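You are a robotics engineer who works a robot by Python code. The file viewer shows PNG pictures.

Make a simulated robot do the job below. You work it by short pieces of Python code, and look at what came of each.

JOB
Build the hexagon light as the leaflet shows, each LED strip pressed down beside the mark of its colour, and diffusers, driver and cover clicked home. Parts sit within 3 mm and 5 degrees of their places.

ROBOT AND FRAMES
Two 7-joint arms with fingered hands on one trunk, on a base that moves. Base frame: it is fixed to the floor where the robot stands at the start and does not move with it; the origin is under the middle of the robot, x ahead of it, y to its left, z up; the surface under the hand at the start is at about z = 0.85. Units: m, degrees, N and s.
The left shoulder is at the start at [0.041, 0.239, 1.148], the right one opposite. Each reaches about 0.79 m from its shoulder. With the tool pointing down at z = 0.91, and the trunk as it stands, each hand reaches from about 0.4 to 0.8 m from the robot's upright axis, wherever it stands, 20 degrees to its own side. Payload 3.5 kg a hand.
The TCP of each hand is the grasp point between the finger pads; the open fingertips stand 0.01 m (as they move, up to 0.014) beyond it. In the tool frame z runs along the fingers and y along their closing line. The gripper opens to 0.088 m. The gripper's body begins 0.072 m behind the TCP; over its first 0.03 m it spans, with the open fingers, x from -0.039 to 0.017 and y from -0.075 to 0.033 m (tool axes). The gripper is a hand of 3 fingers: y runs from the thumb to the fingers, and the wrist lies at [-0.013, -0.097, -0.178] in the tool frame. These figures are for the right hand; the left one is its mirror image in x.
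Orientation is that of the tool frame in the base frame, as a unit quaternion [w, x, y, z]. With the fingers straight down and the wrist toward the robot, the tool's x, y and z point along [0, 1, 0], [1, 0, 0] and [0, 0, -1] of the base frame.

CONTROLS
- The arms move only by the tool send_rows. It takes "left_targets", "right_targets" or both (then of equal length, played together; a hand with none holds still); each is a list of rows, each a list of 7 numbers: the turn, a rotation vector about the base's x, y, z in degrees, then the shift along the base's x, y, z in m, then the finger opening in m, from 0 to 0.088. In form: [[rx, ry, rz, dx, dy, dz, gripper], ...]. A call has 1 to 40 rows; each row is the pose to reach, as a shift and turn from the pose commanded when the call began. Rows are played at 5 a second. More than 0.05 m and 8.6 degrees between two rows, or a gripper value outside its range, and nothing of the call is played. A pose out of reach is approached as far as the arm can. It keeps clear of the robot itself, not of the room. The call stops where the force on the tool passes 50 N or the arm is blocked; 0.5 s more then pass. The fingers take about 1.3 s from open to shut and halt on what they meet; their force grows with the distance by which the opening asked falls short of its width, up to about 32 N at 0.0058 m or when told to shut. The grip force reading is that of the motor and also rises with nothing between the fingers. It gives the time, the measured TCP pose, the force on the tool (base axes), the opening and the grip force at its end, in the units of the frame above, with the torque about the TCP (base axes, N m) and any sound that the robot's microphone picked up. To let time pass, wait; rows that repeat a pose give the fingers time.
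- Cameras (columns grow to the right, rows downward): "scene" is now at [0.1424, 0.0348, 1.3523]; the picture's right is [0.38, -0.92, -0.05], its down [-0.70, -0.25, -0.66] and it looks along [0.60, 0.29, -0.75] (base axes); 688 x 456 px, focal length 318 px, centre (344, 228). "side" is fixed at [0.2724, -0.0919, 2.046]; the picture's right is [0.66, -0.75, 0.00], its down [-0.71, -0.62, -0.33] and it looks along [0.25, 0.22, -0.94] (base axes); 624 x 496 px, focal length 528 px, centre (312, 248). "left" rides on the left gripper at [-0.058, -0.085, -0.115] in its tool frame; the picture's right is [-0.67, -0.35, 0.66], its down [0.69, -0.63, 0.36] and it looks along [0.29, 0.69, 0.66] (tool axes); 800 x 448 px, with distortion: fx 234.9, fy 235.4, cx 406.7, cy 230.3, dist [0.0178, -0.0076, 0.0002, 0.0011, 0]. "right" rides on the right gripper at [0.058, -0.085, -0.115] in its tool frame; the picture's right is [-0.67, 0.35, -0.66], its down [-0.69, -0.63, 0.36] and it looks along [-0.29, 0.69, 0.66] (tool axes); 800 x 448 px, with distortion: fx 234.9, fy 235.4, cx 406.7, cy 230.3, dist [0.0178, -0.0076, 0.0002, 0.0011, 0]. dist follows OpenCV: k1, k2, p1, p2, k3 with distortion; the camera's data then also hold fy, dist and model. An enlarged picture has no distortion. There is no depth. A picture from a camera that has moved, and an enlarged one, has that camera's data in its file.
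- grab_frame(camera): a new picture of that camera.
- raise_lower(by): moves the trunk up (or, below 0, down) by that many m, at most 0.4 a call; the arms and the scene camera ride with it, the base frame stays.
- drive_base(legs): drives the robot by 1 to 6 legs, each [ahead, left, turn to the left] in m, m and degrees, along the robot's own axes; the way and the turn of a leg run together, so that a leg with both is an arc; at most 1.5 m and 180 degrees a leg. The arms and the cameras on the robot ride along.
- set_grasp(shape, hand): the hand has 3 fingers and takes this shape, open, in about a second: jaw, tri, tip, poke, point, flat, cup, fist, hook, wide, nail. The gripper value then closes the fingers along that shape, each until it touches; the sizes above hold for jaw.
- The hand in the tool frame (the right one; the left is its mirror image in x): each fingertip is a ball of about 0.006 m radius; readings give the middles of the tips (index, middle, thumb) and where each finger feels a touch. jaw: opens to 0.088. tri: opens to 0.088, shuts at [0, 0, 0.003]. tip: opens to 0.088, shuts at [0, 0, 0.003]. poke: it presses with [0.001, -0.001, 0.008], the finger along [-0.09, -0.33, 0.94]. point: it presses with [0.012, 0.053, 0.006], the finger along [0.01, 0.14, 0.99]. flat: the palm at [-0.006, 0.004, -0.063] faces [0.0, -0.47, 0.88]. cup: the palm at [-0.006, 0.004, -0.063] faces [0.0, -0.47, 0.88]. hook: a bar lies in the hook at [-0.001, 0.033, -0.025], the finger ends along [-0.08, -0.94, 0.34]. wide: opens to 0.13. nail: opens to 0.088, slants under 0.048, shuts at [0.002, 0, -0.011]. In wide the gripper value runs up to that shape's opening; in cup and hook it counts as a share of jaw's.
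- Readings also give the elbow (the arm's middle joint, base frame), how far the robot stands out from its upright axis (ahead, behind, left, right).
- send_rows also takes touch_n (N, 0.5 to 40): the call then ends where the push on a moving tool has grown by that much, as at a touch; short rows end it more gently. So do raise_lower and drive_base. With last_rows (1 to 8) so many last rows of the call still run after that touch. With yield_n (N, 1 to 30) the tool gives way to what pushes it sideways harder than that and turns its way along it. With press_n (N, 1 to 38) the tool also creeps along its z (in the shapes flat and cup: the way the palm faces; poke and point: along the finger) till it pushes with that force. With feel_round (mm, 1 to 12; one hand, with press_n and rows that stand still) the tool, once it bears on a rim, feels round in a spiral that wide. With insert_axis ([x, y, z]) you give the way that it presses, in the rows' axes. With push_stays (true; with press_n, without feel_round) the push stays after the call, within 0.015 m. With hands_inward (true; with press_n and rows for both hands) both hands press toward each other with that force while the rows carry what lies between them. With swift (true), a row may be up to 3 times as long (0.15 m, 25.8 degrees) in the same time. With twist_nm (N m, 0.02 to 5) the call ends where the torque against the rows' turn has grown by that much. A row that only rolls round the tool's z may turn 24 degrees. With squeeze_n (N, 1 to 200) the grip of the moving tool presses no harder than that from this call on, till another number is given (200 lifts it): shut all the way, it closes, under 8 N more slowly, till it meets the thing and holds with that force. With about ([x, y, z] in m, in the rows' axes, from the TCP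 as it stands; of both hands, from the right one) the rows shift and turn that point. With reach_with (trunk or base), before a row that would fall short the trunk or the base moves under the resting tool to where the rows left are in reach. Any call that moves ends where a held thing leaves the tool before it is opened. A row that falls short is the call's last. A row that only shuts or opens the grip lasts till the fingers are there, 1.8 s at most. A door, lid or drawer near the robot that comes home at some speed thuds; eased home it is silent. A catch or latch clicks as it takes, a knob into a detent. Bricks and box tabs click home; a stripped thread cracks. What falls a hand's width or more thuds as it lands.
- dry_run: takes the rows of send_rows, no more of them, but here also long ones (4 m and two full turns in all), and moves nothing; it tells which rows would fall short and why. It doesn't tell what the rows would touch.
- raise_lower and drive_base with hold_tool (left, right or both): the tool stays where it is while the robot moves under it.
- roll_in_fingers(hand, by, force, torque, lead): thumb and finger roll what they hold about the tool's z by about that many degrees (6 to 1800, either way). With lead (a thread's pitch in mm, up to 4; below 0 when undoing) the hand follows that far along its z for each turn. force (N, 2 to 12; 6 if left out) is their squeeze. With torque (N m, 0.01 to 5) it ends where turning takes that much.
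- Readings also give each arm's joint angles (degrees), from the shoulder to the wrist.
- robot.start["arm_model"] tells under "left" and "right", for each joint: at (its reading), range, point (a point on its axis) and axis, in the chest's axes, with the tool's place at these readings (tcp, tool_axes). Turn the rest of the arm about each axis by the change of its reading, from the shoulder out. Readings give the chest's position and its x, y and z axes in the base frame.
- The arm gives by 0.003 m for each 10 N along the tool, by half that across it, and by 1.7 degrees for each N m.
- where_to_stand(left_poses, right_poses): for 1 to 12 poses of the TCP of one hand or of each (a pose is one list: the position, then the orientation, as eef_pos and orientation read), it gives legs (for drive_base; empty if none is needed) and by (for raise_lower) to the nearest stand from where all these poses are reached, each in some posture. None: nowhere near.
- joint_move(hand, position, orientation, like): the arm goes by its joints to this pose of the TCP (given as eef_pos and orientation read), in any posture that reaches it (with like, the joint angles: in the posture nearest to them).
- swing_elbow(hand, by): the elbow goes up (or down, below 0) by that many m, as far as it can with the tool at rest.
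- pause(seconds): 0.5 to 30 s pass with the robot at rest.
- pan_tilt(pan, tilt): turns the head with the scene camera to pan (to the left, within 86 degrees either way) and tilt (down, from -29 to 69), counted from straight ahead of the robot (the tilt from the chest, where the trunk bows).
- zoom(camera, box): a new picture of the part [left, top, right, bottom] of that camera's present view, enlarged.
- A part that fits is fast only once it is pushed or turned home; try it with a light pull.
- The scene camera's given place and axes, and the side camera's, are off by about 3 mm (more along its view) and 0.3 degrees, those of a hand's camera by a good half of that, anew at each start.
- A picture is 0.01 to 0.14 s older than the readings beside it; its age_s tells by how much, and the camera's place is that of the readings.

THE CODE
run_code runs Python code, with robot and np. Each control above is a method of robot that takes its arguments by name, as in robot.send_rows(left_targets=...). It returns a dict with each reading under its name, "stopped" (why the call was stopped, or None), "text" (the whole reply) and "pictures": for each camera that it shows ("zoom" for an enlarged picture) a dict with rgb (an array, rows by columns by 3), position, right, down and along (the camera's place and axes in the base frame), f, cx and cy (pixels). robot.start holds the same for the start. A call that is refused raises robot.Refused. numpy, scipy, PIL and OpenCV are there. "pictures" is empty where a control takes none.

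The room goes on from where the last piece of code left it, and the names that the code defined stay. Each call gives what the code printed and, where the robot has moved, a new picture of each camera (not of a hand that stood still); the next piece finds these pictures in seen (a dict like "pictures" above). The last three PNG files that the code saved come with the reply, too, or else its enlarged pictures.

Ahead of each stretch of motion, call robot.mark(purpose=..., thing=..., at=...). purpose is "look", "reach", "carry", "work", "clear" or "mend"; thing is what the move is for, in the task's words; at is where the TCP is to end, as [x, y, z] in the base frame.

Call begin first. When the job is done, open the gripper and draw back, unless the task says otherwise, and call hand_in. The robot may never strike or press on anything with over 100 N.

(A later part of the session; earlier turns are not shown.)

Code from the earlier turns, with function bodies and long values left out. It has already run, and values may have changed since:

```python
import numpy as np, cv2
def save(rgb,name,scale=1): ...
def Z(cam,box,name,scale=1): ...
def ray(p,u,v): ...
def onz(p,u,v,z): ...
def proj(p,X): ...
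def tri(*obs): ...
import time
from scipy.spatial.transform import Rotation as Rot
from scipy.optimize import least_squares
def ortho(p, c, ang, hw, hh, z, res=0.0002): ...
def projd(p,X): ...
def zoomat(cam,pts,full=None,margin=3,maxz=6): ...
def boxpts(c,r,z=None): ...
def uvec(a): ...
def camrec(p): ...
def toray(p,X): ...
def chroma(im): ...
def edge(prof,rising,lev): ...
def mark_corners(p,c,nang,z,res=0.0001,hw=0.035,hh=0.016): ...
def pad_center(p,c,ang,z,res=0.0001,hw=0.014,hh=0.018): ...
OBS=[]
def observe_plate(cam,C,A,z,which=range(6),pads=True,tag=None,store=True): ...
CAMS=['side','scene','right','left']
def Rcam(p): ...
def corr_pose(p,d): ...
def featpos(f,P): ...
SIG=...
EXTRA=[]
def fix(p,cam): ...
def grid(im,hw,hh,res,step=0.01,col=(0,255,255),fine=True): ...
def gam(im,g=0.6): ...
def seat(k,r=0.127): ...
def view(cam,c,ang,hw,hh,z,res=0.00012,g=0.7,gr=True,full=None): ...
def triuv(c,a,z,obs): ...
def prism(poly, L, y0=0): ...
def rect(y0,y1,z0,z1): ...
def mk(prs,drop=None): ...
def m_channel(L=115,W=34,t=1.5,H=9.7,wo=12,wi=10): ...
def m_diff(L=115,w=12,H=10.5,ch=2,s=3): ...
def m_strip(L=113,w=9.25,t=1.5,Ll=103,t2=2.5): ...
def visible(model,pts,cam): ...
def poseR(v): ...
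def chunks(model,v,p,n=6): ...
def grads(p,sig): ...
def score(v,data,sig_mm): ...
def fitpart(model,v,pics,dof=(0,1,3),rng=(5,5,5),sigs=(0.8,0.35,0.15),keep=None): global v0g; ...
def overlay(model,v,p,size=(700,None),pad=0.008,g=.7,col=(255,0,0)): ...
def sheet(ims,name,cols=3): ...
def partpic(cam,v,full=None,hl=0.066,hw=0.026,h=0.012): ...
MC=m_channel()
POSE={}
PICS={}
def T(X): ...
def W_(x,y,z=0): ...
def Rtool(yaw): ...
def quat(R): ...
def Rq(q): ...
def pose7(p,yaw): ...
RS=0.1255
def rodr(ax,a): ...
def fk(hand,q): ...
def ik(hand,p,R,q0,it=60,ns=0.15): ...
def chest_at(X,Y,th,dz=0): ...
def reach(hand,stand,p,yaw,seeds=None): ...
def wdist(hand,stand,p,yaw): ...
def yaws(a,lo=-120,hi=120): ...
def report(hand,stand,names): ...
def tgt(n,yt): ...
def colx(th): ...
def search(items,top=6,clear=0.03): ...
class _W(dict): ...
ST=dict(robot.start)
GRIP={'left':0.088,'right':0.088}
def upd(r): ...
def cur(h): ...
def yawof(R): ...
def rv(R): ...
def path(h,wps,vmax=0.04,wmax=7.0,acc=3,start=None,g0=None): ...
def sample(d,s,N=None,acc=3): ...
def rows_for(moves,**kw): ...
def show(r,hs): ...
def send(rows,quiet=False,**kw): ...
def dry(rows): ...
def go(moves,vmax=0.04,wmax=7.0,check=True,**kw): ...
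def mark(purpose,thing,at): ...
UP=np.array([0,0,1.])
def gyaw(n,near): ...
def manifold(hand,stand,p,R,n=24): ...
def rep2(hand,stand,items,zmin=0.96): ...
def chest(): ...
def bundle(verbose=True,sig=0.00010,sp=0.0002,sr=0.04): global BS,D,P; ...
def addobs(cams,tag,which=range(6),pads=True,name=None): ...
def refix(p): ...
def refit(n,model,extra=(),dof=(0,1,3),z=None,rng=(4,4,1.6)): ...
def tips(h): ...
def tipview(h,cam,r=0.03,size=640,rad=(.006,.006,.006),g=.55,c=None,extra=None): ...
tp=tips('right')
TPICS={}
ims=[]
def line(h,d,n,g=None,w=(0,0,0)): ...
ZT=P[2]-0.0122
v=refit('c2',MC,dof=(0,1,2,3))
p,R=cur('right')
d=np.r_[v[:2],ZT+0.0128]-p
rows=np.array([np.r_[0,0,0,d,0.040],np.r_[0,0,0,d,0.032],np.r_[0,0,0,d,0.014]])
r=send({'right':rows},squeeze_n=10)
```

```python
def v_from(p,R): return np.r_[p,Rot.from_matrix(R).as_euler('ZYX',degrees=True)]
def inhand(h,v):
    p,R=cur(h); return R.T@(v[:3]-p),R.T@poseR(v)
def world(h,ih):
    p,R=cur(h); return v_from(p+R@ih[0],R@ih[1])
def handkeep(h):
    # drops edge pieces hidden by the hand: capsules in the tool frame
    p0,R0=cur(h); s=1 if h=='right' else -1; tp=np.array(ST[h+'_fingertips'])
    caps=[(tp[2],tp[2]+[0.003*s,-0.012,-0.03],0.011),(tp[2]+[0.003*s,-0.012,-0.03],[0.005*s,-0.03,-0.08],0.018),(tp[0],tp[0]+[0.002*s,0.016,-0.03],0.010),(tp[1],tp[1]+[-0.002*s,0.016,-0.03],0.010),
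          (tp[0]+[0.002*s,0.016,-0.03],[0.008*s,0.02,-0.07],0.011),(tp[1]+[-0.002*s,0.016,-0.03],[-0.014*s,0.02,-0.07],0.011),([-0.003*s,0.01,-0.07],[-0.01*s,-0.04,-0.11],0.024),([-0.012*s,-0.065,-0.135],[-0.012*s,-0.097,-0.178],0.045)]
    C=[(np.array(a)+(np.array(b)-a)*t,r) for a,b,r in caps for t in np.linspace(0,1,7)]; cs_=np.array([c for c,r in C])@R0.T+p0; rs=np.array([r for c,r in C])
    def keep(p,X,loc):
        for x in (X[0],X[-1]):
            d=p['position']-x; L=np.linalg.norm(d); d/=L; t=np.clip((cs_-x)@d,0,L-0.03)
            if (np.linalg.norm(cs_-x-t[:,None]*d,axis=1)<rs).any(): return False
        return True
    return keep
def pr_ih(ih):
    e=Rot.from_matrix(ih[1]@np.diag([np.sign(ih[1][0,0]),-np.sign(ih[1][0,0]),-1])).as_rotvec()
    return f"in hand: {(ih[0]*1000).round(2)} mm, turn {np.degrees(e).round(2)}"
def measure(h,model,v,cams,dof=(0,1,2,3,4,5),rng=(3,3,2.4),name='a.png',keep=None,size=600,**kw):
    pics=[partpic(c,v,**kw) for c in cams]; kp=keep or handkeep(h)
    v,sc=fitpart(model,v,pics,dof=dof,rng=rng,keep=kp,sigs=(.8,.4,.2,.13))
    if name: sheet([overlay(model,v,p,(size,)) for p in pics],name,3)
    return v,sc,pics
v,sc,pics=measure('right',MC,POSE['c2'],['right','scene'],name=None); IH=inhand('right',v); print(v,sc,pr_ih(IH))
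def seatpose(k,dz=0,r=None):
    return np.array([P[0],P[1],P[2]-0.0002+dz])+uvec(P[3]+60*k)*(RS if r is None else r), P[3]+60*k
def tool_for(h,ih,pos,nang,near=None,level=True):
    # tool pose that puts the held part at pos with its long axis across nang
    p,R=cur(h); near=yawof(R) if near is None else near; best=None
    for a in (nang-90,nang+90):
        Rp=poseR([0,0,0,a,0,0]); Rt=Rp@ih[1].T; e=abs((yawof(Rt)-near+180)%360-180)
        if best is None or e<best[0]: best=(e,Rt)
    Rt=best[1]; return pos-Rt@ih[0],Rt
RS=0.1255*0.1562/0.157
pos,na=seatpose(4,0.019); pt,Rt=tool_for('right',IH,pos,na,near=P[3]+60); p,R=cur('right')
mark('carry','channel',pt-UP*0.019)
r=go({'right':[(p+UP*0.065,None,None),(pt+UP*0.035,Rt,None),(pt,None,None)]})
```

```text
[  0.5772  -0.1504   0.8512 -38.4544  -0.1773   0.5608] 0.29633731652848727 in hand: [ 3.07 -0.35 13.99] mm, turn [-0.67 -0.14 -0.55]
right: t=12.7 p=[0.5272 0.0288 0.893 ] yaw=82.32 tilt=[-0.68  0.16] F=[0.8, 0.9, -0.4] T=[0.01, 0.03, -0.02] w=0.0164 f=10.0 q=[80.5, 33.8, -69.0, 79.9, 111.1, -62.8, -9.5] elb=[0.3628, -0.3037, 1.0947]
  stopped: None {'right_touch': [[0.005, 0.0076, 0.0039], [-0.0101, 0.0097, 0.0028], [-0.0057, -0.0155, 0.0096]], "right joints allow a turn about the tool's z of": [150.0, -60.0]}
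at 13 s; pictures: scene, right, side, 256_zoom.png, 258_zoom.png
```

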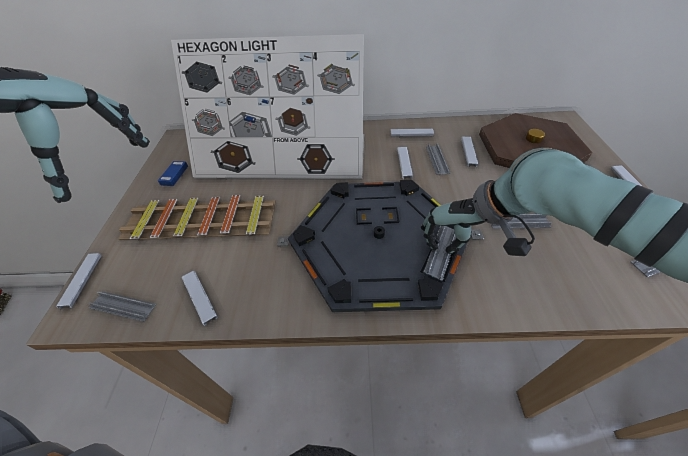

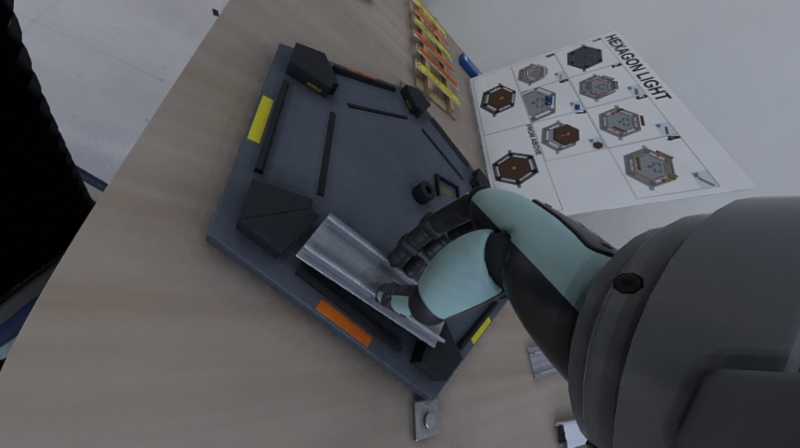

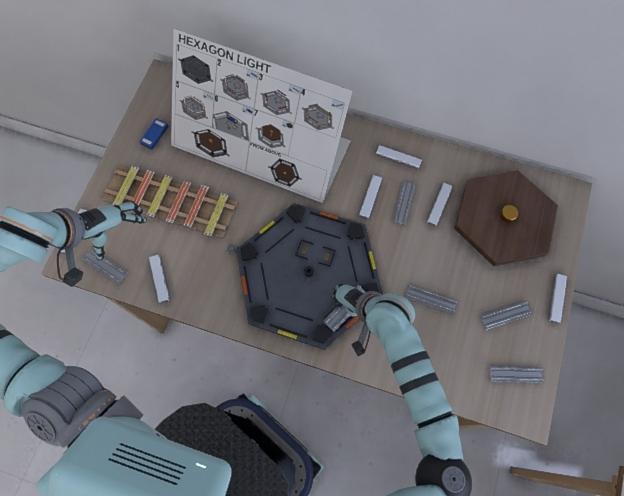

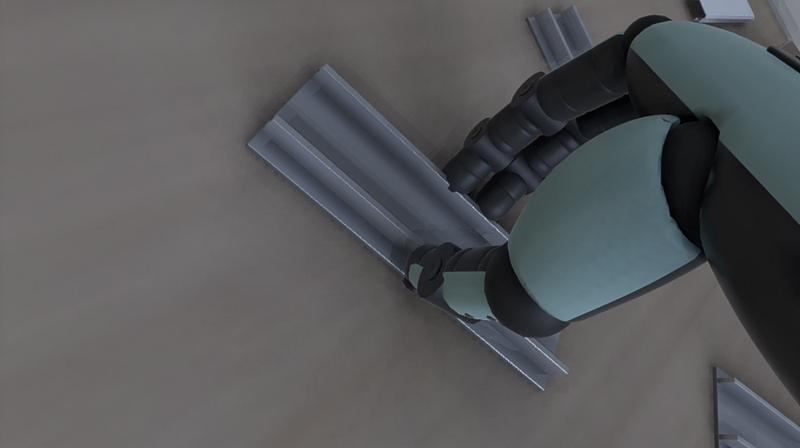

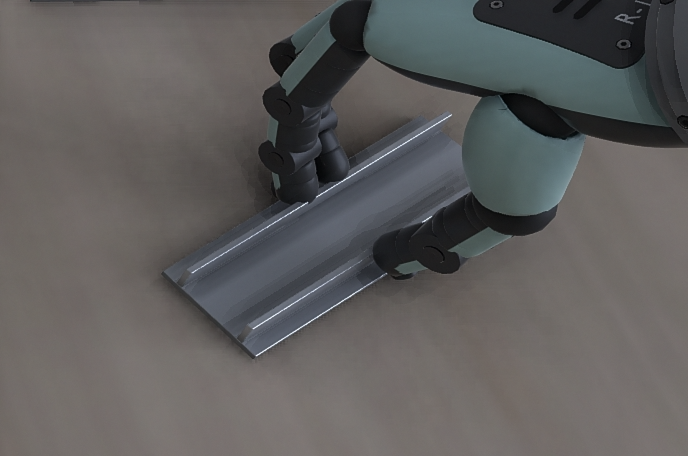

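```python
print(ST['right_fingertips'])
v0=world('right',IH); pics=[partpic(c,v0,hl=.07,hw=.032) for c in ['right','scene','side']]
sheet([overlay(MC,v0,p,(650,),pad=.014) for p in pics],'a.png',3)
def gfit(model,v0,pics,keep,n=14,span=(2,2,2,4,5,12),sig0=.7,seed=0):
    rg=np.random.default_rng(seed); res=[]
    for i in range(n):
        v=v0.copy(); d=rg.uniform(-1,1,6)*span*(i>0); v[:3]+=d[:3]/1000; v[3:]+=d[3:]
        try: res.append(fitpart(model,v,pics,dof=(0,1,2,3,4,5),rng=None,sigs=(1.0,.5),keep=keep))
        except Exception as e: pass
    res.sort(key=lambda r:-r[1]); return res
t0=time.time(); kp=handkeep('right'); res=gfit(MC,v0,pics[:2],kp,n=10)
for v,sc in res[:5]: print(v,sc)
print(time.time()-t0)
sheet([overlay(MC,res[0][0],p,(650,),pad=.014) for p in pics],'b.png',3)
```

```text
[[0.0053, 0.0115, 0.0031], [-0.0086, 0.0132, 0.0019], [0.0006, -0.0133, 0.0016]]
[ 0.5256  0.0293  0.8807 -2.9443 -0.931  13.2851] 0.4341301238074819
[ 0.5256  0.0294  0.8829 -2.9354 -2.6373 13.3225] 0.42799368626879125
[ 0.525   0.0285  0.885  -3.5417 -3.8686  9.4227] 0.42643246169857907
[ 0.5259  0.0289  0.8795 -2.8557 -2.5124 -2.3104] 0.3882862426836791
[ 0.525   0.0292  0.883  -2.8463 -2.924  -0.3402] 0.38381882914324533
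14.307057619094849
at 13 s; pictures: a.png, b.png
```

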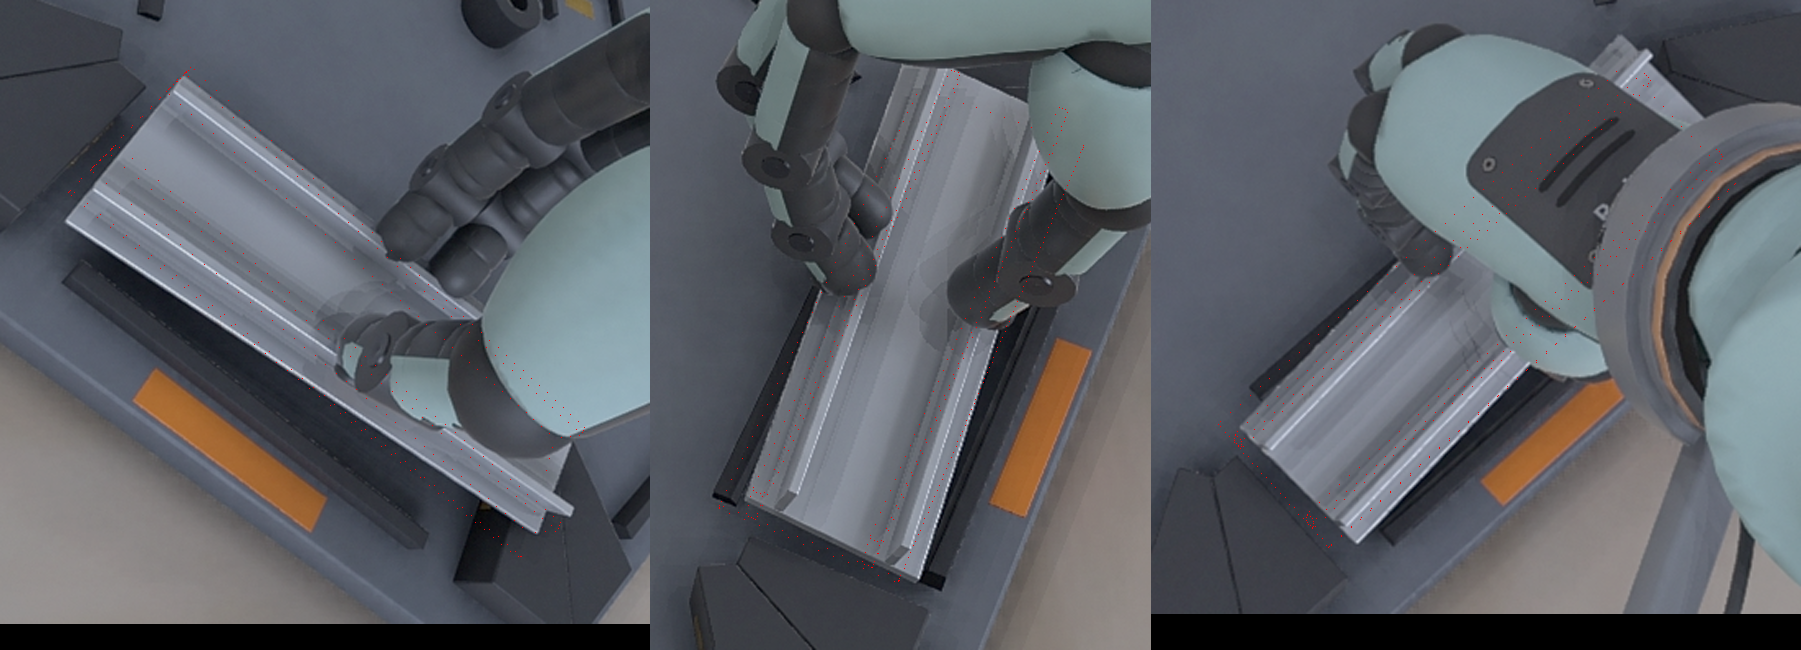

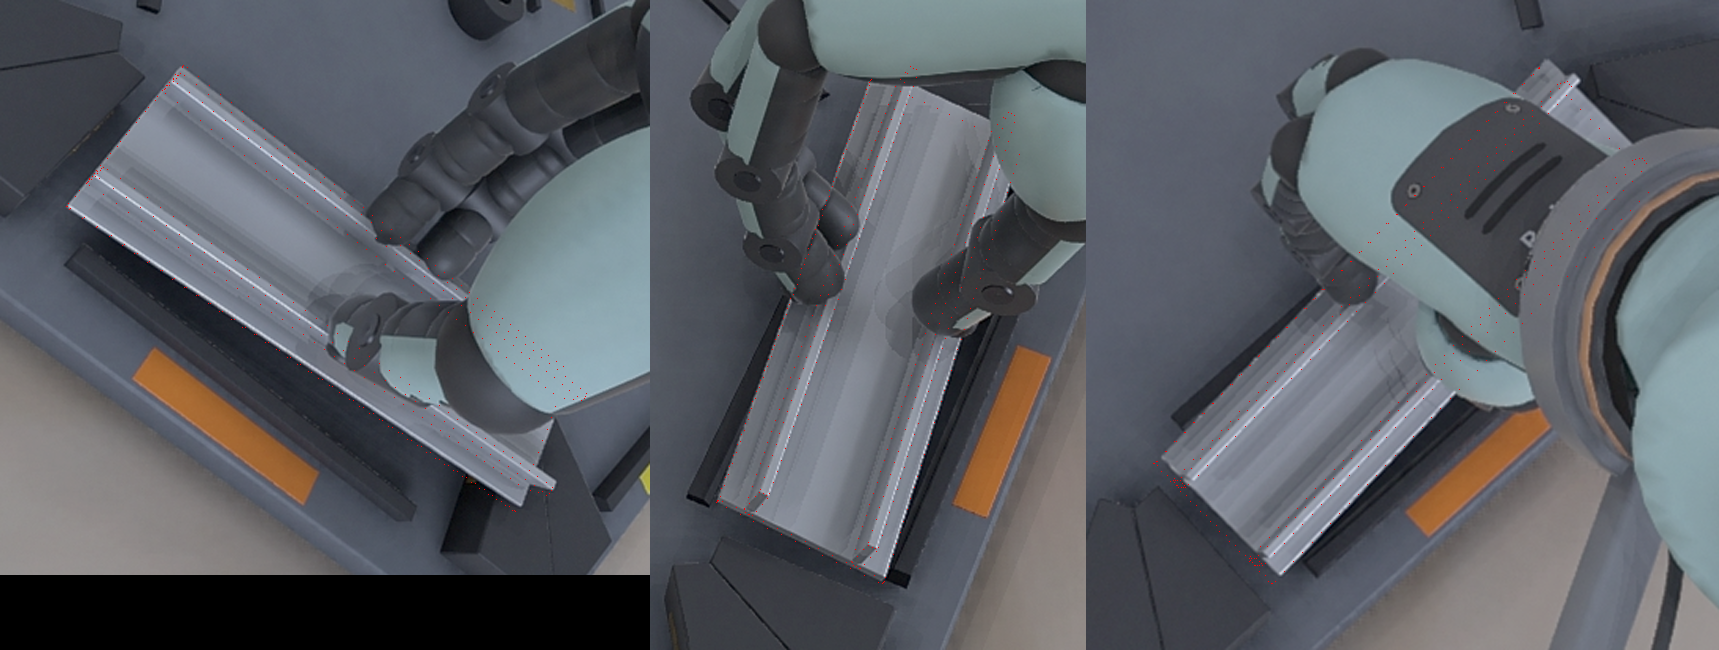

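```python
def ovmap(model,v,p,size,pad):
    ch,W=chunks(model,v,p); q=proj(p,ch.reshape(-1,3)@poseR(v).T+v[:3])
    m=pad*p['f']/np.linalg.norm(v[:3]-p['position']); lo=np.maximum(q.min(0)-m,0).astype(int); hi=np.minimum(q.max(0)+m,p['rgb'].shape[1::-1]).astype(int)
    return lo,size/max(hi-lo)
def pnp(v0,obs):
    def res(v): return np.concatenate([(proj(p,poseR(v)@(np.array(X)/1000)+v[:3])[0]-uv)*np.linalg.norm(v[:3]-p['position'])/p['f']*1000 for p,X,uv in obs])
    s=least_squares(res,v0,x_scale=[.001]*3+[1]*3); return s.x,s.fun
mp=[ovmap(MC,v0,p,650,.014) for p in pics]
def uv(i,x,y): return mp[i][0]+np.array([x,y])/mp[i][1]
print(v0)
sx=-1 if (poseR(v0)[:,0]@cur('right')[1][:,0])<0 else 1; sy=1 if (poseR(v0)[:,1]@cur('right')[1][:,1])>0 else -1
nf=[57.5*sx,17*sy,1.5]; nt=[57.5*sx,-17*sy,1.5]; ft=[-57.5*sx,-17*sy,1.5]; ff=[-57.5*sx,17*sy,1.5]
v1,e=pnp(v0,[(pics[0],nt,uv(0,66,222)),(pics[0],nf,uv(0,184,76)),(pics[0],ft,uv(0,537,532)),(pics[1],nf,uv(1,746-650,499)),(pics[1],nt,uv(1,920-650,578)),(pics[2],nf,uv(2,1240-1151,428)),(pics[2],nt,uv(2,1356-1151,543)),(pics[2],ff,uv(2,1619-1151,36))]); print(v1,e.round(1))
v2,sc=fitpart(MC,v1,pics,dof=(0,1,2,3,4,5),rng=None,sigs=(.4,.2,.13),keep=kp); print(v2,sc,pr_ih(inhand('right',v2)))
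sheet([overlay(MC,v2,p,(650,),pad=.014) for p in pics],'b.png',3)
addobs(['right'],'h3',which=[3,4,5],pads=False); s=bundle(2)
```

```text
[ 0.5241  0.0287  0.879  -7.1278 -0.0651 -0.0237]
[ 0.5266  0.0297  0.8807 -2.5515 -1.5416 13.4077] [ 0.8  0.8  1.   0.4  0.2  1.   0.1 -0.5 -0.1  0.4 -0.8  0.6 -0.7  1.1
 -1.3  0.2]
[ 0.5274  0.0292  0.8825 -3.172  -4.6524 13.8045] 0.3767825605716593 in hand: [-0.21  0.54 10.53] mm, turn [-14.66  -4.18  -5.03]
right [(('m', 3, -1), [1.2, 2.2]), (('m', 3, 1), [1.1, 2.3]), (('m', 4, -1), [1.3, 2.1]), (('m', 4, 1), [1.3, 2.0]), (('m', 5, -1), [1.3, 2.0]), (('m', 5, 1), [1.3, 1.9])]
P [0.53809, 0.15011, 0.86347, 22.89046, 0.15663, 0.02214, 0.02804, 0.05004] sd [0.0003 0.0003 0.0004 0.0651 0.0001 0.     0.     0.0001]
side [-0.48 -2.69 -2.38] [ 0.129  0.004 -0.188] sd [1.1  1.06 1.14]
scene [-3.19 -1.06  1.99] [-0.339  0.248 -0.289] sd [0.54 0.45 0.66]
right [ 0.38 -0.33 -2.86] [0.268 0.007 0.004] sd [0.43 0.36 0.48]
left [-0.18  0.31 -7.11] [-0.049 -0.24   0.045] sd [0.57 0.42 0.6 ]
rms mm 0.04216150302376566
('left', 'start') 14 [-0.    0.   -0.02] [-0.003 -0.011  0.002]
('right', 'h1') 6 [ 0.02 -0.11 -0.37] [ 0.036 -0.005  0.06 ]
('right', 'h2') 4 [-0.3  -0.18  0.12] [ 0.009 -0.122 -0.026]
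('right', 'h3') 6 [0.01 0.4  0.16] [-0.046  0.004 -0.046]
('right', 'start') 14 [ 0.27 -0.02  0.  ] [0.009 0.128 0.017]
('scene', 'h1') 14 [-0.   -0.01 -0.01] [-0.003  0.    -0.008]
('scene', 'start') 12 [-0.01  0.01  0.02] [-0.002  0.004  0.003]
at 13 s; pictures: b.png
```

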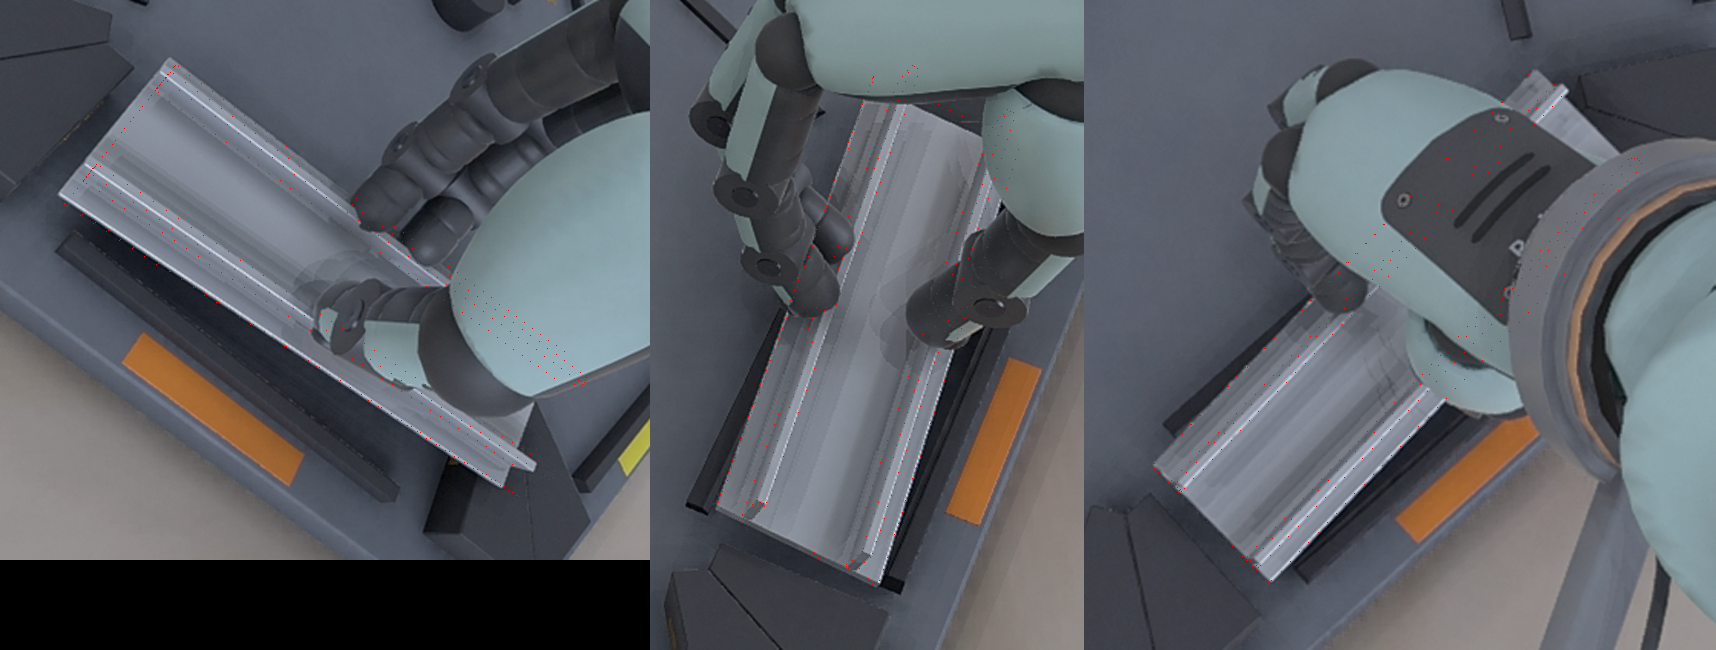

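```python
def bundle(verbose=True,sig=0.00010):
    global P,D,BS
    G={}
    for o in OBS: G.setdefault((o['cam'],o['tag']),[]).append(o)
    grp=[g for g in G if g[0]!='side']; gi={g:i for i,g in enumerate(grp)}
    pri=np.array([NP[g[0]] for g in grp])
    pre={g:(np.array([o['ray'] for o in os_])) for g,os_ in G.items()}
    def res(x):
        P=x[:8]; r=[]; D={c:x[8+6*i:14+6*i] for i,c in enumerate(CAMS)}; F={}
        for g,os_ in G.items():
            d=D[g[0]]+(x[32+6*gi[g]:38+6*gi[g]] if g in gi else 0); t,R=corr_pose(os_[0]['pose'],d)
            for o in os_:
                if o['feat'] not in F: F[o['feat']]=featpos(o['feat'],P)
            X=(np.array([F[o['feat']] for o in os_])-t)@R
            r.append(((X[:,:2]/X[:,2:]-pre[g])*X[:,2:]/sig).ravel())
        for c in CAMS: r.append(D[c]/SIG[c])
        r.append((x[32:].reshape(-1,6)/pri).ravel())
        for e in EXTRA: r.append(np.atleast_1d(e(P,D)))
        return np.concatenate(r)
    x0=np.r_[P,np.concatenate([D[c] for c in CAMS]),np.concatenate([BS.get(g,np.zeros(6)) for g in grp])]
    s=least_squares(res,x0,x_scale=np.r_[[.001]*3,.1,[.001]*(len(x0)-4)],loss='soft_l1',f_scale=2)
    sd=np.sqrt(np.diag(np.linalg.inv(s.jac.T@s.jac)))
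    P=s.x[:8]; D={c:s.x[8+6*i:14+6*i] for i,c in enumerate(CAMS)}; BS={g:s.x[32+6*i:38+6*i] for g,i in gi.items()}
    if verbose:
        print('P',P.round(5).tolist(),'sd',sd[:8])
        for i,c in enumerate(CAMS): print(c,(D[c][:3]*1000).round(2),np.degrees(D[c][3:]).round(3),'sd',(sd[8+6*i:11+6*i]*1000).round(2))
        print('rms mm',np.sqrt(np.mean(s.fun[:2*len(OBS)]**2))*sig*1000)
        if verbose>1:
            for g,d in BS.items(): print(g,len(G[g]),(d[:3]*1000).round(2),np.degrees(d[3:]).round(3))
    return s
NP={c:np.r_[[.0007]*3,[np.radians(.2)]*3] for c in('left','right')}; NP['scene']=np.r_[[.0003]*3,[np.radians(.05)]*3]
addobs(['scene'],'h3',which=[0,1,2,3,4]); s=bundle(2); ZT=P[2]-0.0122; RS=0.1255*P[4]/0.157
TAG={'right':'h3','scene':'h3','left':'start','side':None}
def fix(p,cam,tag=None):
    tag=tag or p.get('tag') or TAG.get(cam); q=dict(p); t,R=corr_pose(p,D[cam]+BS.get((cam,tag),0)); q['position']=t; q['right'],q['down'],q['along']=R.T; q['tag']=tag; return q
for n in PICS:
    for p in PICS[n]: p['tag']='start'
pics=[refix(p) for p in pics]
v1,e=pnp(v0,[(pics[0],nt,uv(0,66,222)),(pics[0],nf,uv(0,184,76)),(pics[0],ft,uv(0,537,532)),(pics[1],nf,uv(1,746-650,499)),(pics[1],nt,uv(1,920-650,578)),(pics[2],nf,uv(2,1240-1151,428)),(pics[2],nt,uv(2,1356-1151,543)),(pics[2],ff,uv(2,1619-1151,36))]); print(v1,e.round(1))
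v2,sc=fitpart(MC,v1,pics,dof=(0,1,2,3,4,5),rng=None,sigs=(.4,.2,.13),keep=kp); print(v2,sc,pr_ih(inhand('right',v2)))
sheet([overlay(MC,v2,p,(650,),pad=.014) for p in pics],'b.png',3)
```

```text
scene [(('m', 0, -1), [-0.0, 0.2]), (('m', 0, 1), [-0.0, 0.2]), (('m', 1, -1), [0.1, 0.0]), (('m', 1, 1), [0.0, 0.1]), (('m', 2, -1), [-0.0, 0.1]), (('m', 2, 1), [0.0, 0.1]), (('m', 3, -1), [0.0, 0.1]), (('m', 3, 1), [-0.0, 0.1]), (('m', 4, -1), [0.1, 0.1]), (('m', 4, 1), [0.0, 0.1]), (('p', 0, -1), [0.0, 0.1]), (('p', 0, 1), [0.0, 0.1])]
P [0.5383, 0.14978, 0.86348, 22.81918, 0.1564, 0.02211, 0.028, 0.04996] sd [0.0007 0.0007 0.0004 0.1053 0.0003 0.     0.0001 0.0001]
side [-0.53 -2.56 -0.64] [ 0.128  0.027 -0.121] sd [1.25 1.19 2.41]
scene [-3.18 -1.19  2.97] [-0.343  0.293 -0.235] sd [0.88 0.63 1.3 ]
right [ 0.24 -0.5  -2.52] [0.147 0.012 0.03 ] sd [0.72 0.7  0.87]
left [ 0.01 -0.16 -5.95] [-0.002 -0.095  0.04 ] sd [1.   0.9  1.27]
rms mm 0.039344684932799634
('scene', 'start') 12 [-0.02  0.03  0.02] [0.002 0.005 0.003]
('right', 'start') 14 [ 0.22 -0.06  0.43] [0.082 0.143 0.039]
('left', 'start') 14 [ 0.   -0.03 -0.23] [-0.003 -0.133  0.055]
('right', 'h1') 6 [-0.01 -0.03 -0.68] [ 0.097 -0.004  0.091]
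('scene', 'h1') 14 [-0.02 -0.01 -0.02] [-0.001  0.001 -0.009]
('right', 'h2') 4 [-0.37 -0.41  0.01] [ 0.053 -0.101 -0.028]
('right', 'h3') 6 [0.19 0.42 0.07] [-0.04  -0.017 -0.059]
('scene', 'h3') 12 [ 0.01 -0.04  0.01] [-0.01   0.001  0.   ]
[ 0.5268  0.028   0.8798 -2.9203 -2.6687 11.8139] [ 0.1 -0.2 -0.1  0.2 -0.   0.2 -0.  -0.3 -0.1  0.1 -0.  -0.   0.2  0.4
 -0.2 -0.2]
[ 0.5267  0.0279  0.8802 -3.0421 -3.0276 13.8465] 0.44952526044632507 in hand: [ 0.41 -0.77 12.8 ] mm, turn [-14.65  -2.55  -4.98]
at 13 s; pictures: b.png
```

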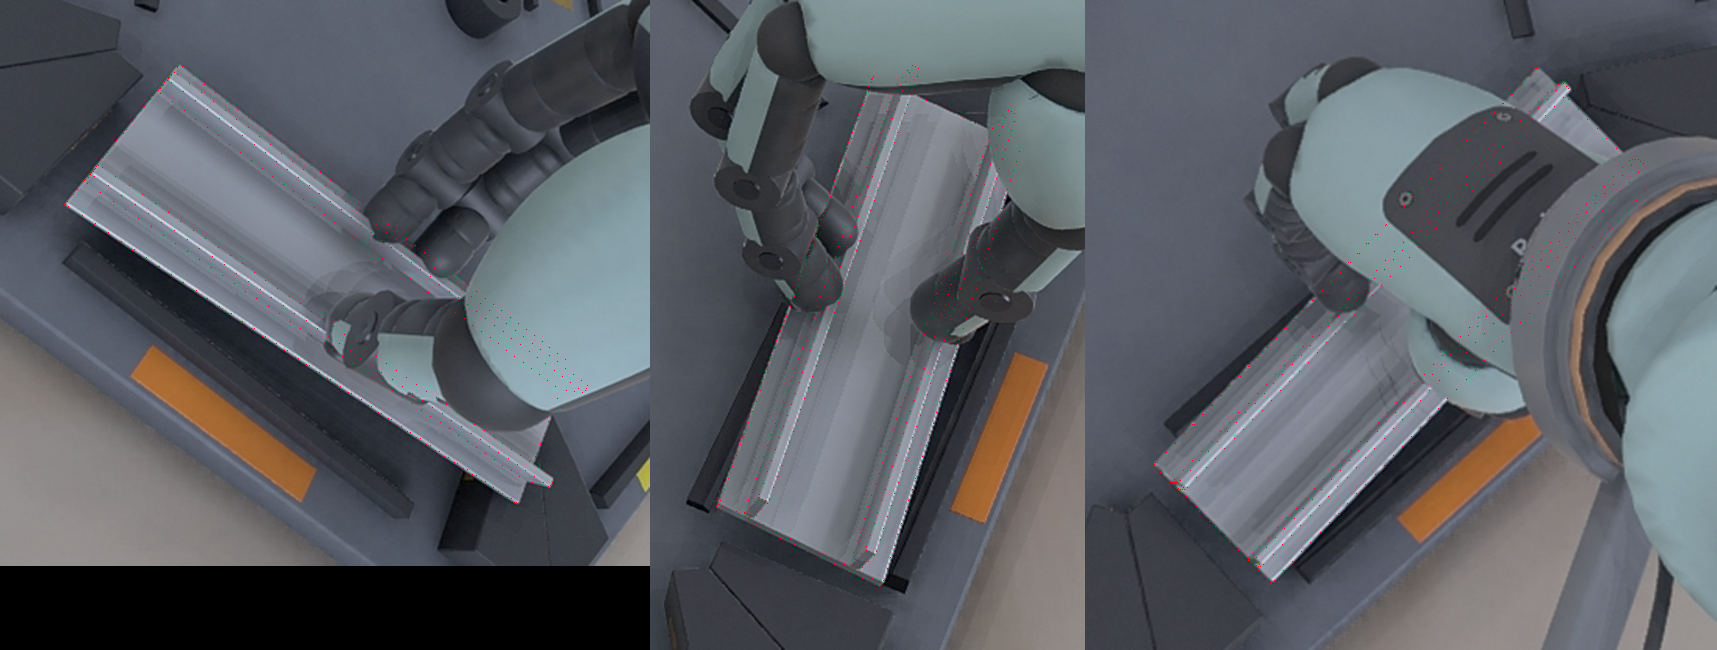

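```python
TN=[0]
def newtag(cams):
    TN[0]+=1; t='t%d'%TN[0]
    for c in cams: TAG[c]=t
    return t
def localreg(cam,which=range(6),pads=True,name=None,maxe=4):
    tag=newtag([cam]); new,ims=observe_plate(cam,P[:3],P[3],P[2],which=which,pads=pads,tag=tag,store=False)
    if name and ims: sheet(ims,name,3)
    def rs(d,os_):
        t,R=corr_pose(os_[0]['pose'],D[cam]+d); X=(np.array([featpos(o['feat'],P) for o in os_])-t)@R
        return ((X[:,:2]/X[:,2:]-np.array([o['ray'] for o in os_]))*X[:,2:]*1000)
    if new: new=[o for o,e in zip(new,rs(np.zeros(6),new)) if np.linalg.norm(e)<maxe]
    for it in range(2):
        if not new: print(cam,'no marks'); return 0
        s=least_squares(lambda d:np.r_[rs(d,new).ravel()/.1,d/NP[cam]],np.zeros(6),x_scale=.001,loss='soft_l1',f_scale=2)
        e=np.linalg.norm(rs(s.x,new),axis=1); new=[o for o,x in zip(new,e) if x<0.35]
    BS[cam,tag]=s.x; OBS.extend(new); print(cam,'reg',[o['feat'][:2] for o in new if o['feat'][2]==1],'raw err',rs(np.zeros(6),new).mean(0).round(2) if new else None,'rms',np.sqrt((e**2).mean()).round(2)); return len(new)
def rel(v,pos,nang):
    # part pose relative to a seat: along, outward, up (mm); yaw, pitch (along end up), roll (outer side up)
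    U=uvec(nang-90);V=uvec(nang); d=(v[:3]-pos)*1000; R=poseR(v)
    if R[:,0]@U<0: R=R@np.diag([-1,-1,1])
    return np.array([d@U,d@V,d[2],np.degrees(np.arctan2(R[:,0]@V,R[:,0]@U)),np.degrees(np.arcsin(R[2,0])),np.degrees(np.arcsin(R[2,1]))]).round(2)
def toward(h,v,pos,nang,pitch=0,roll=0):
    U=uvec(nang-90);V=uvec(nang); R=poseR(v); Rd=poseR([0,0,0,nang-90,-pitch,roll])
    if R[:,0]@U<0: Rd=Rd@np.diag([-1,-1,1])
    dR=Rd@R.T; p,Rt=cur(h); return pos+dR@(p-v[:3]),dR@Rt
pos,na=seatpose(4); print(rel(v2,pos,na)); IH=inhand('right',v2)
pt,Rt=toward('right',v2,pos+UP*0.016,na)
r=go({'right':[(pt,Rt,None)]},wmax=4)
localreg('right',[3,4,5],False); localreg('scene',[0,1,2,3,4])
v,sc,pics=measure('right',MC,world('right',IH),['right','scene','side'],rng=(2,2,1.6)); print(sc,rel(v,pos,na),pr_ih(inhand('right',v)))
```

```text
[ -3.68  -2.68  16.93   4.14  -3.03 -13.83]
right: t=14.5 p=[0.524  0.0301 0.8931] yaw=78.23 tilt=[-13.93   5.02] F=[0.0, -0.8, -1.0] T=[0.02, 0.04, 0.0] w=0.0141 f=2.4 q=[89.2, 28.1, -77.2, 72.8, 115.1, -72.9, 3.0] elb=[0.3737, -0.262, 1.1275]
  stopped: None {'right_touch': [[0.0053, 0.0081, 0.0043], [-0.0101, 0.0092, 0.004], [-0.0038, -0.0145, 0.0082]], "right joints allow a turn about the tool's z of": [130.0, -40.0]}
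right reg [('m', 3), ('m', 4), ('m', 5)] raw err [-0.63 -0.15] rms 0.04
scene reg [('m', 0), ('m', 1), ('m', 2), ('m', 3), ('m', 4), ('p', 0)] raw err [ 0.03 -0.01] rms 0.04
0.43354487064313746 [ 1.08  1.23 16.02 -2.33  0.86  0.78] in hand: [ 0.84 -2.17 14.87] mm, turn [-13.82  -1.53  -2.61]
at 14 s; pictures: scene, right, side, a.png
```

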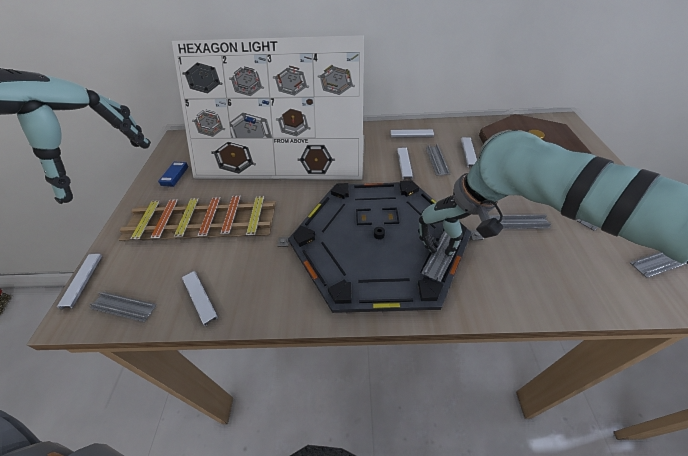

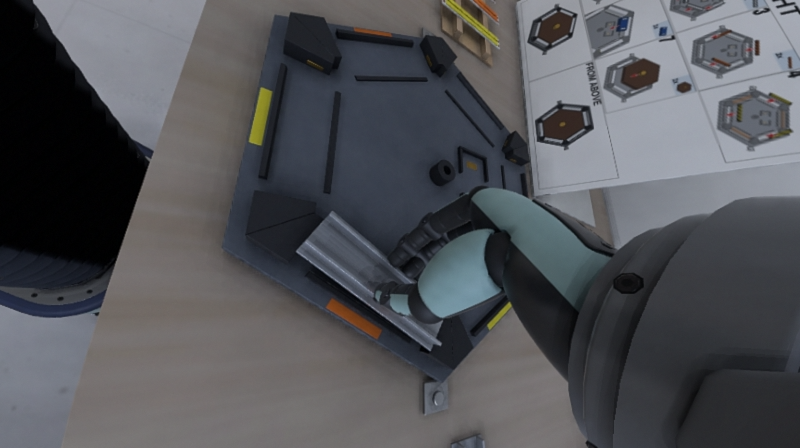

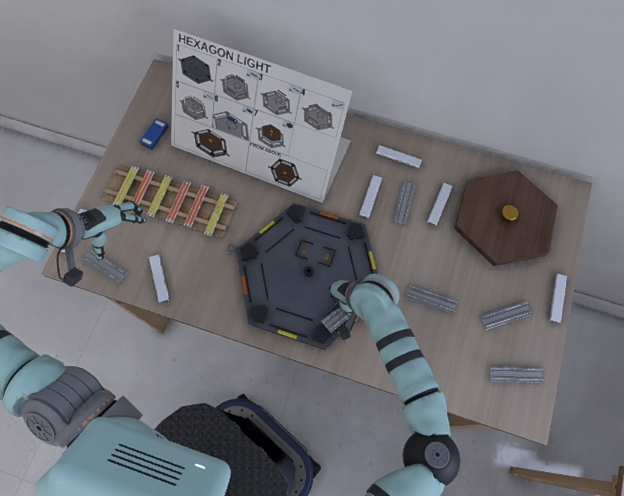

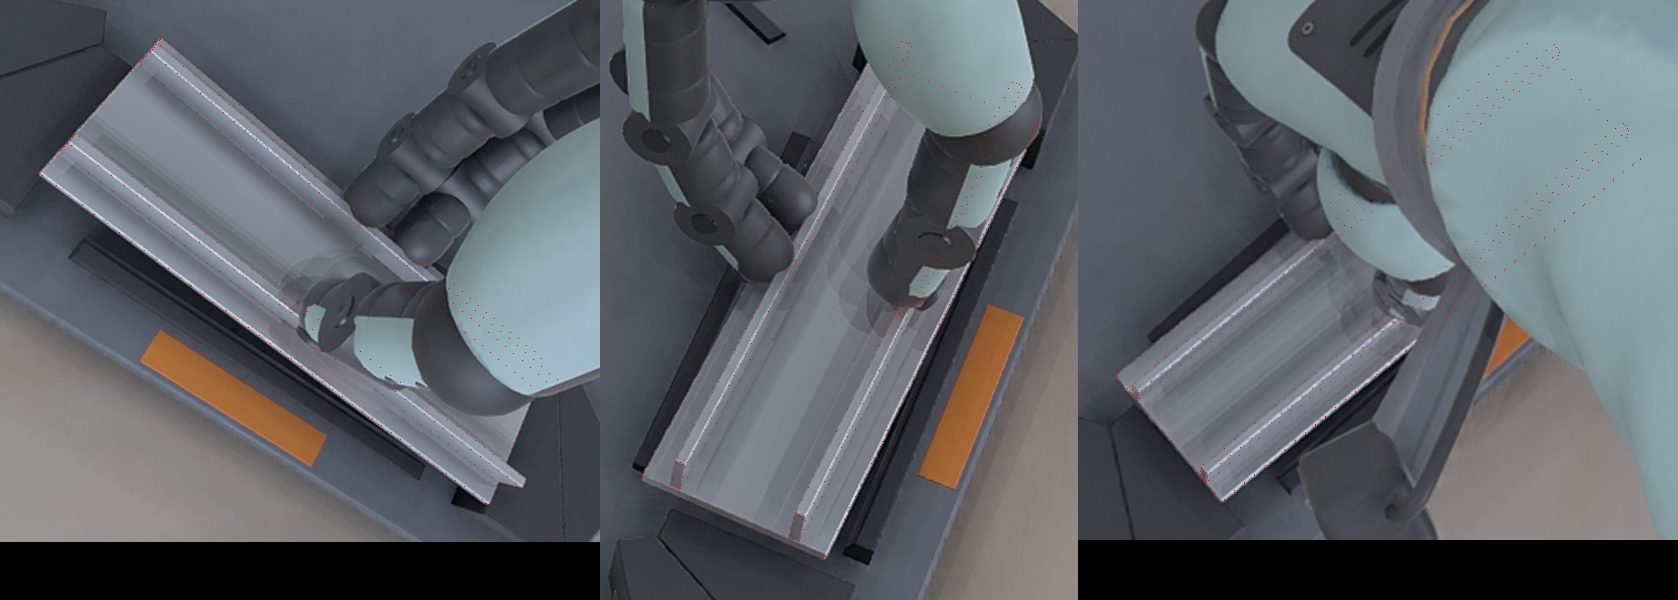

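```python
def lower_rows(h,pt,Rt,depth,step=0.003,ncorr=2,g=None):
    p,R=cur(h); w=rv(Rt@R.T); d=pt-p; g=GRIP[h] if g is None else g
    rows=[np.r_[w*(i+1)/ncorr,d*(i+1)/ncorr,g] for i in range(ncorr)]; n=int(np.ceil(depth/step))
    rows+=[np.r_[w,d-UP*depth*(i+1)/n,g] for i in range(n)]
    return np.array(rows)
IH=inhand('right',v)
pt,Rt=toward('right',v,pos+UP*0.0155,na)
r=send({'right':lower_rows('right',pt,Rt,0.0165)},touch_n=2.0)
localreg('right',[3,4,5],False); localreg('scene',[0,1,2,3,4])
v,sc,pics=measure('right',MC,world('right',IH),['right','scene','side'],rng=(2,2,1.6)); print(sc,rel(v,pos,na),pr_ih(inhand('right',v)))
```

```text
right: t=16.4 p=[0.5245 0.0307 0.8836] yaw=80.21 tilt=[-13.75   3.6 ] F=[1.2, 1.0, 2.1] T=[0.03, 0.04, -0.04] w=0.0128 f=4.2 q=[87.8, 27.7, -76.7, 72.6, 113.8, -72.1, -0.1] elb=[0.3734, -0.2631, 1.1226]
  stopped: stopped in row 7 (right hand): the force on the tool changed by as much as was asked; the commanded pose now lies on the row's line, as far along as the tool got {'right_touch': [[0.0064, 0.0081, 0.0072], [-0.0097, 0.0082, 0.0051], [-0.0018, -0.0159, 0.0088]], "right joints allow a turn about the tool's z of": [140.0, -40.0], 'stopped in row 7 (right hand)': "the force on the tool changed by as much as was asked; the commanded pose now lies on the row's line, as far along as the tool got"}
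right reg [('m', 3), ('m', 4)] raw err [-1.97  0.03] rms 0.05
scene reg [('m', 0), ('m', 1), ('m', 2), ('m', 3), ('m', 4), ('p', 0)] raw err [0.07 0.1 ] rms 0.04
0.4257767137550022 [ 0.85  1.74  8.35  2.91  5.18 -0.61] in hand: [ 1.44 -3.83 13.35] mm, turn [-14.44   3.29  -6.26]
at 16 s; pictures: scene, right, side, a.png
```

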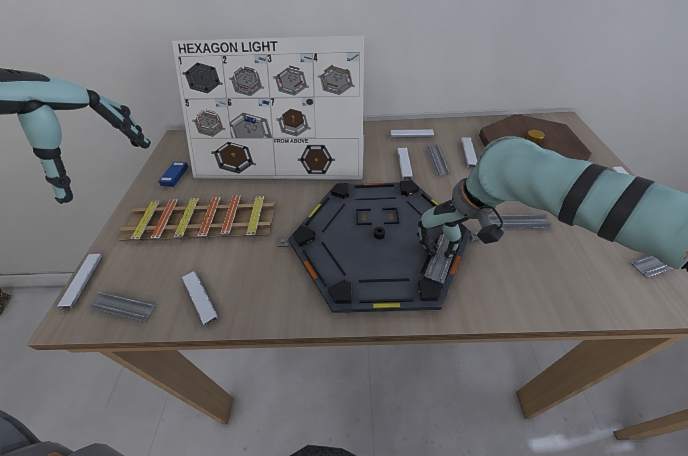

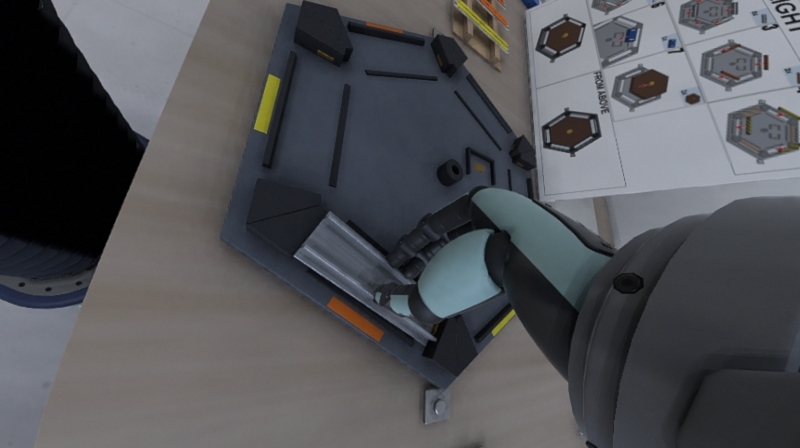

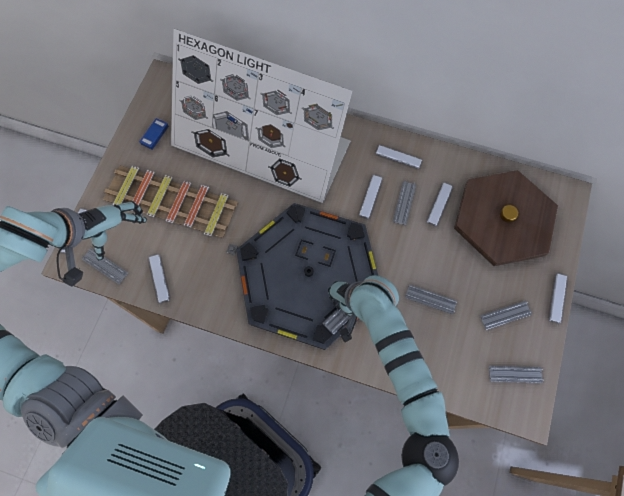

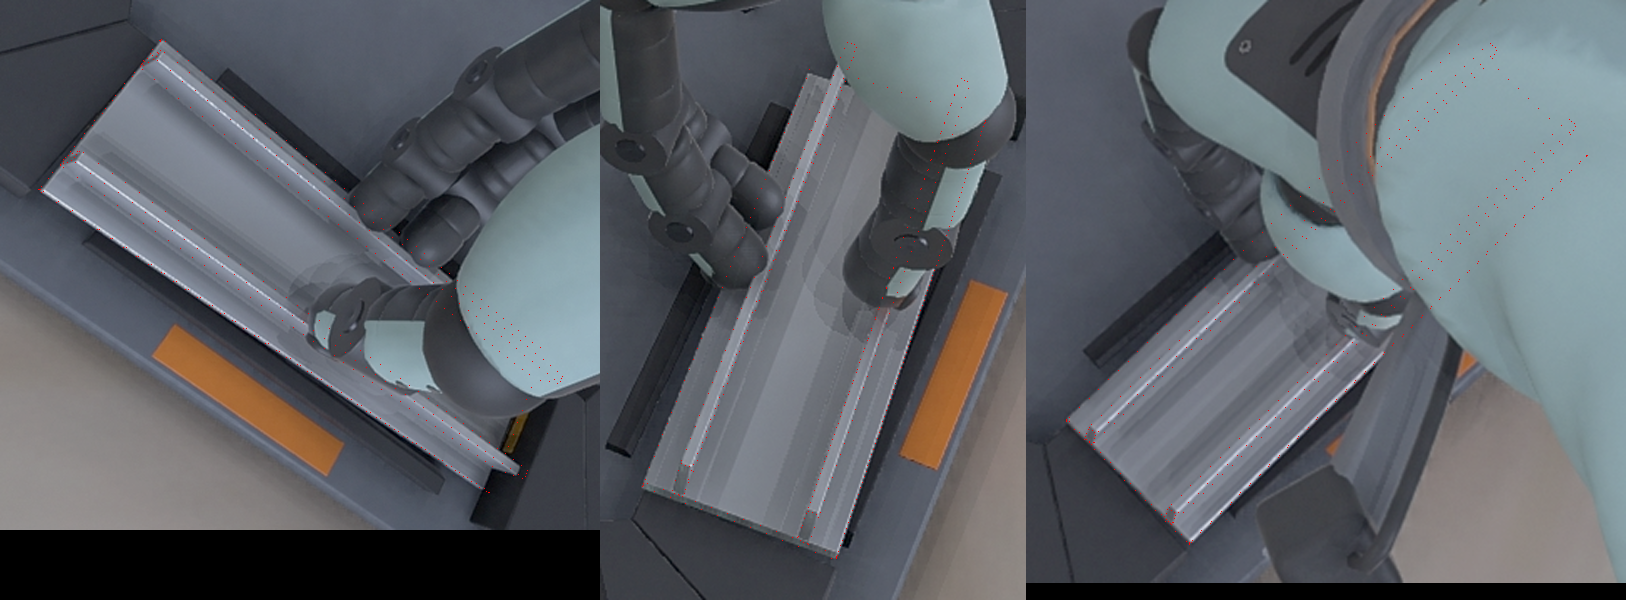

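```python
v,sc=fitpart(MC,v,pics,dof=(0,1,2,3,4,5),rng=(2,1.4,1.6),sigs=(.8,.4,.2,.13),keep=handkeep('right')); print(sc,rel(v,pos,na))
res=gfit(MC,v,pics,handkeep('right'),n=6,span=(1,1,1,1,2,2))
for vv,s_ in res[:3]:
    vv,s_=fitpart(MC,vv,pics,dof=(0,1,2,3,4,5),rng=None,sigs=(.3,.15),keep=handkeep('right')); print(s_,rel(vv,pos,na))
    if s_>sc: v,sc=vv,s_
sheet([overlay(MC,v,p,(900,)) for p in pics[:2]],'a.png',3)
CT={'right':(np.array([.058,-.085,-.115]),),'left':(np.array([-.058,-.085,-.115]),)}
def truetool(h,tag):
    o=[o for o in OBS if o['cam']==h and o['tag']==tag][0]; t0_,R0_=corr_pose(o['pose'],D[h]); t1_,R1_=corr_pose(o['pose'],D[h]+BS[h,tag])
    Rt0=Rq(robot.start[h+'_orientation']); pc_=robot.start['pictures'][h]; Rtc=Rt0.T@Rcam(pc_); ptc=Rt0.T@(pc_['position']-np.array(robot.start[h+'_eef_pos']))
    Rr=Rcam(o['pose'])@Rtc.T; pr_=o['pose']['position']-Rr@ptc; dR=R1_@R0_.T
    return pr_,t1_+dR@(pr_-t0_),rv(dR)
for tg in [t for c,t in BS if c=='right']: print(tg,truetool('right',tg))
print(pt)
```

```text
0.43501428074625215 [ 0.9   1.6   6.45  3.02  6.86 -0.37]
0.43475964580253035 [ 0.91  1.61  6.4   3.02  6.91 -0.34]
0.43115692659743915 [ 1.12  1.59  6.38  3.07  7.15 -0.36]
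0.4346896889053499 [ 0.92  1.61  6.36  3.01  6.96 -0.29]
start (array([0.3395, 0.0495, 1.17  ]), array([0.3402, 0.0492, 1.1702]), array([-0.0346, -0.1642, -0.0245]))
h1 (array([ 0.5808, -0.1536,  0.9464]), array([ 0.5803, -0.1535,  0.9469]), array([0.1313, 0.0207, 0.0059]))
h2 (array([ 0.5768, -0.1511,  0.8719]), array([ 0.5763, -0.1505,  0.8717]), array([0.0065, 0.0746, 0.0898]))
h3 (array([0.5264, 0.0326, 0.8941]), array([0.5268, 0.0323, 0.894 ]), array([-0.0607, -0.0362,  0.0193]))
t1 (array([0.5243, 0.0324, 0.8931]), array([0.5238, 0.0325, 0.8922]), array([-0.0052, -0.0227, -0.0287]))
t3 (array([0.5258, 0.0337, 0.8839]), array([0.5244, 0.0329, 0.8833]), array([-0.1289,  0.117 ,  0.0937]))
[0.5248 0.0311 0.8927]
at 16 s; pictures: a.png
```

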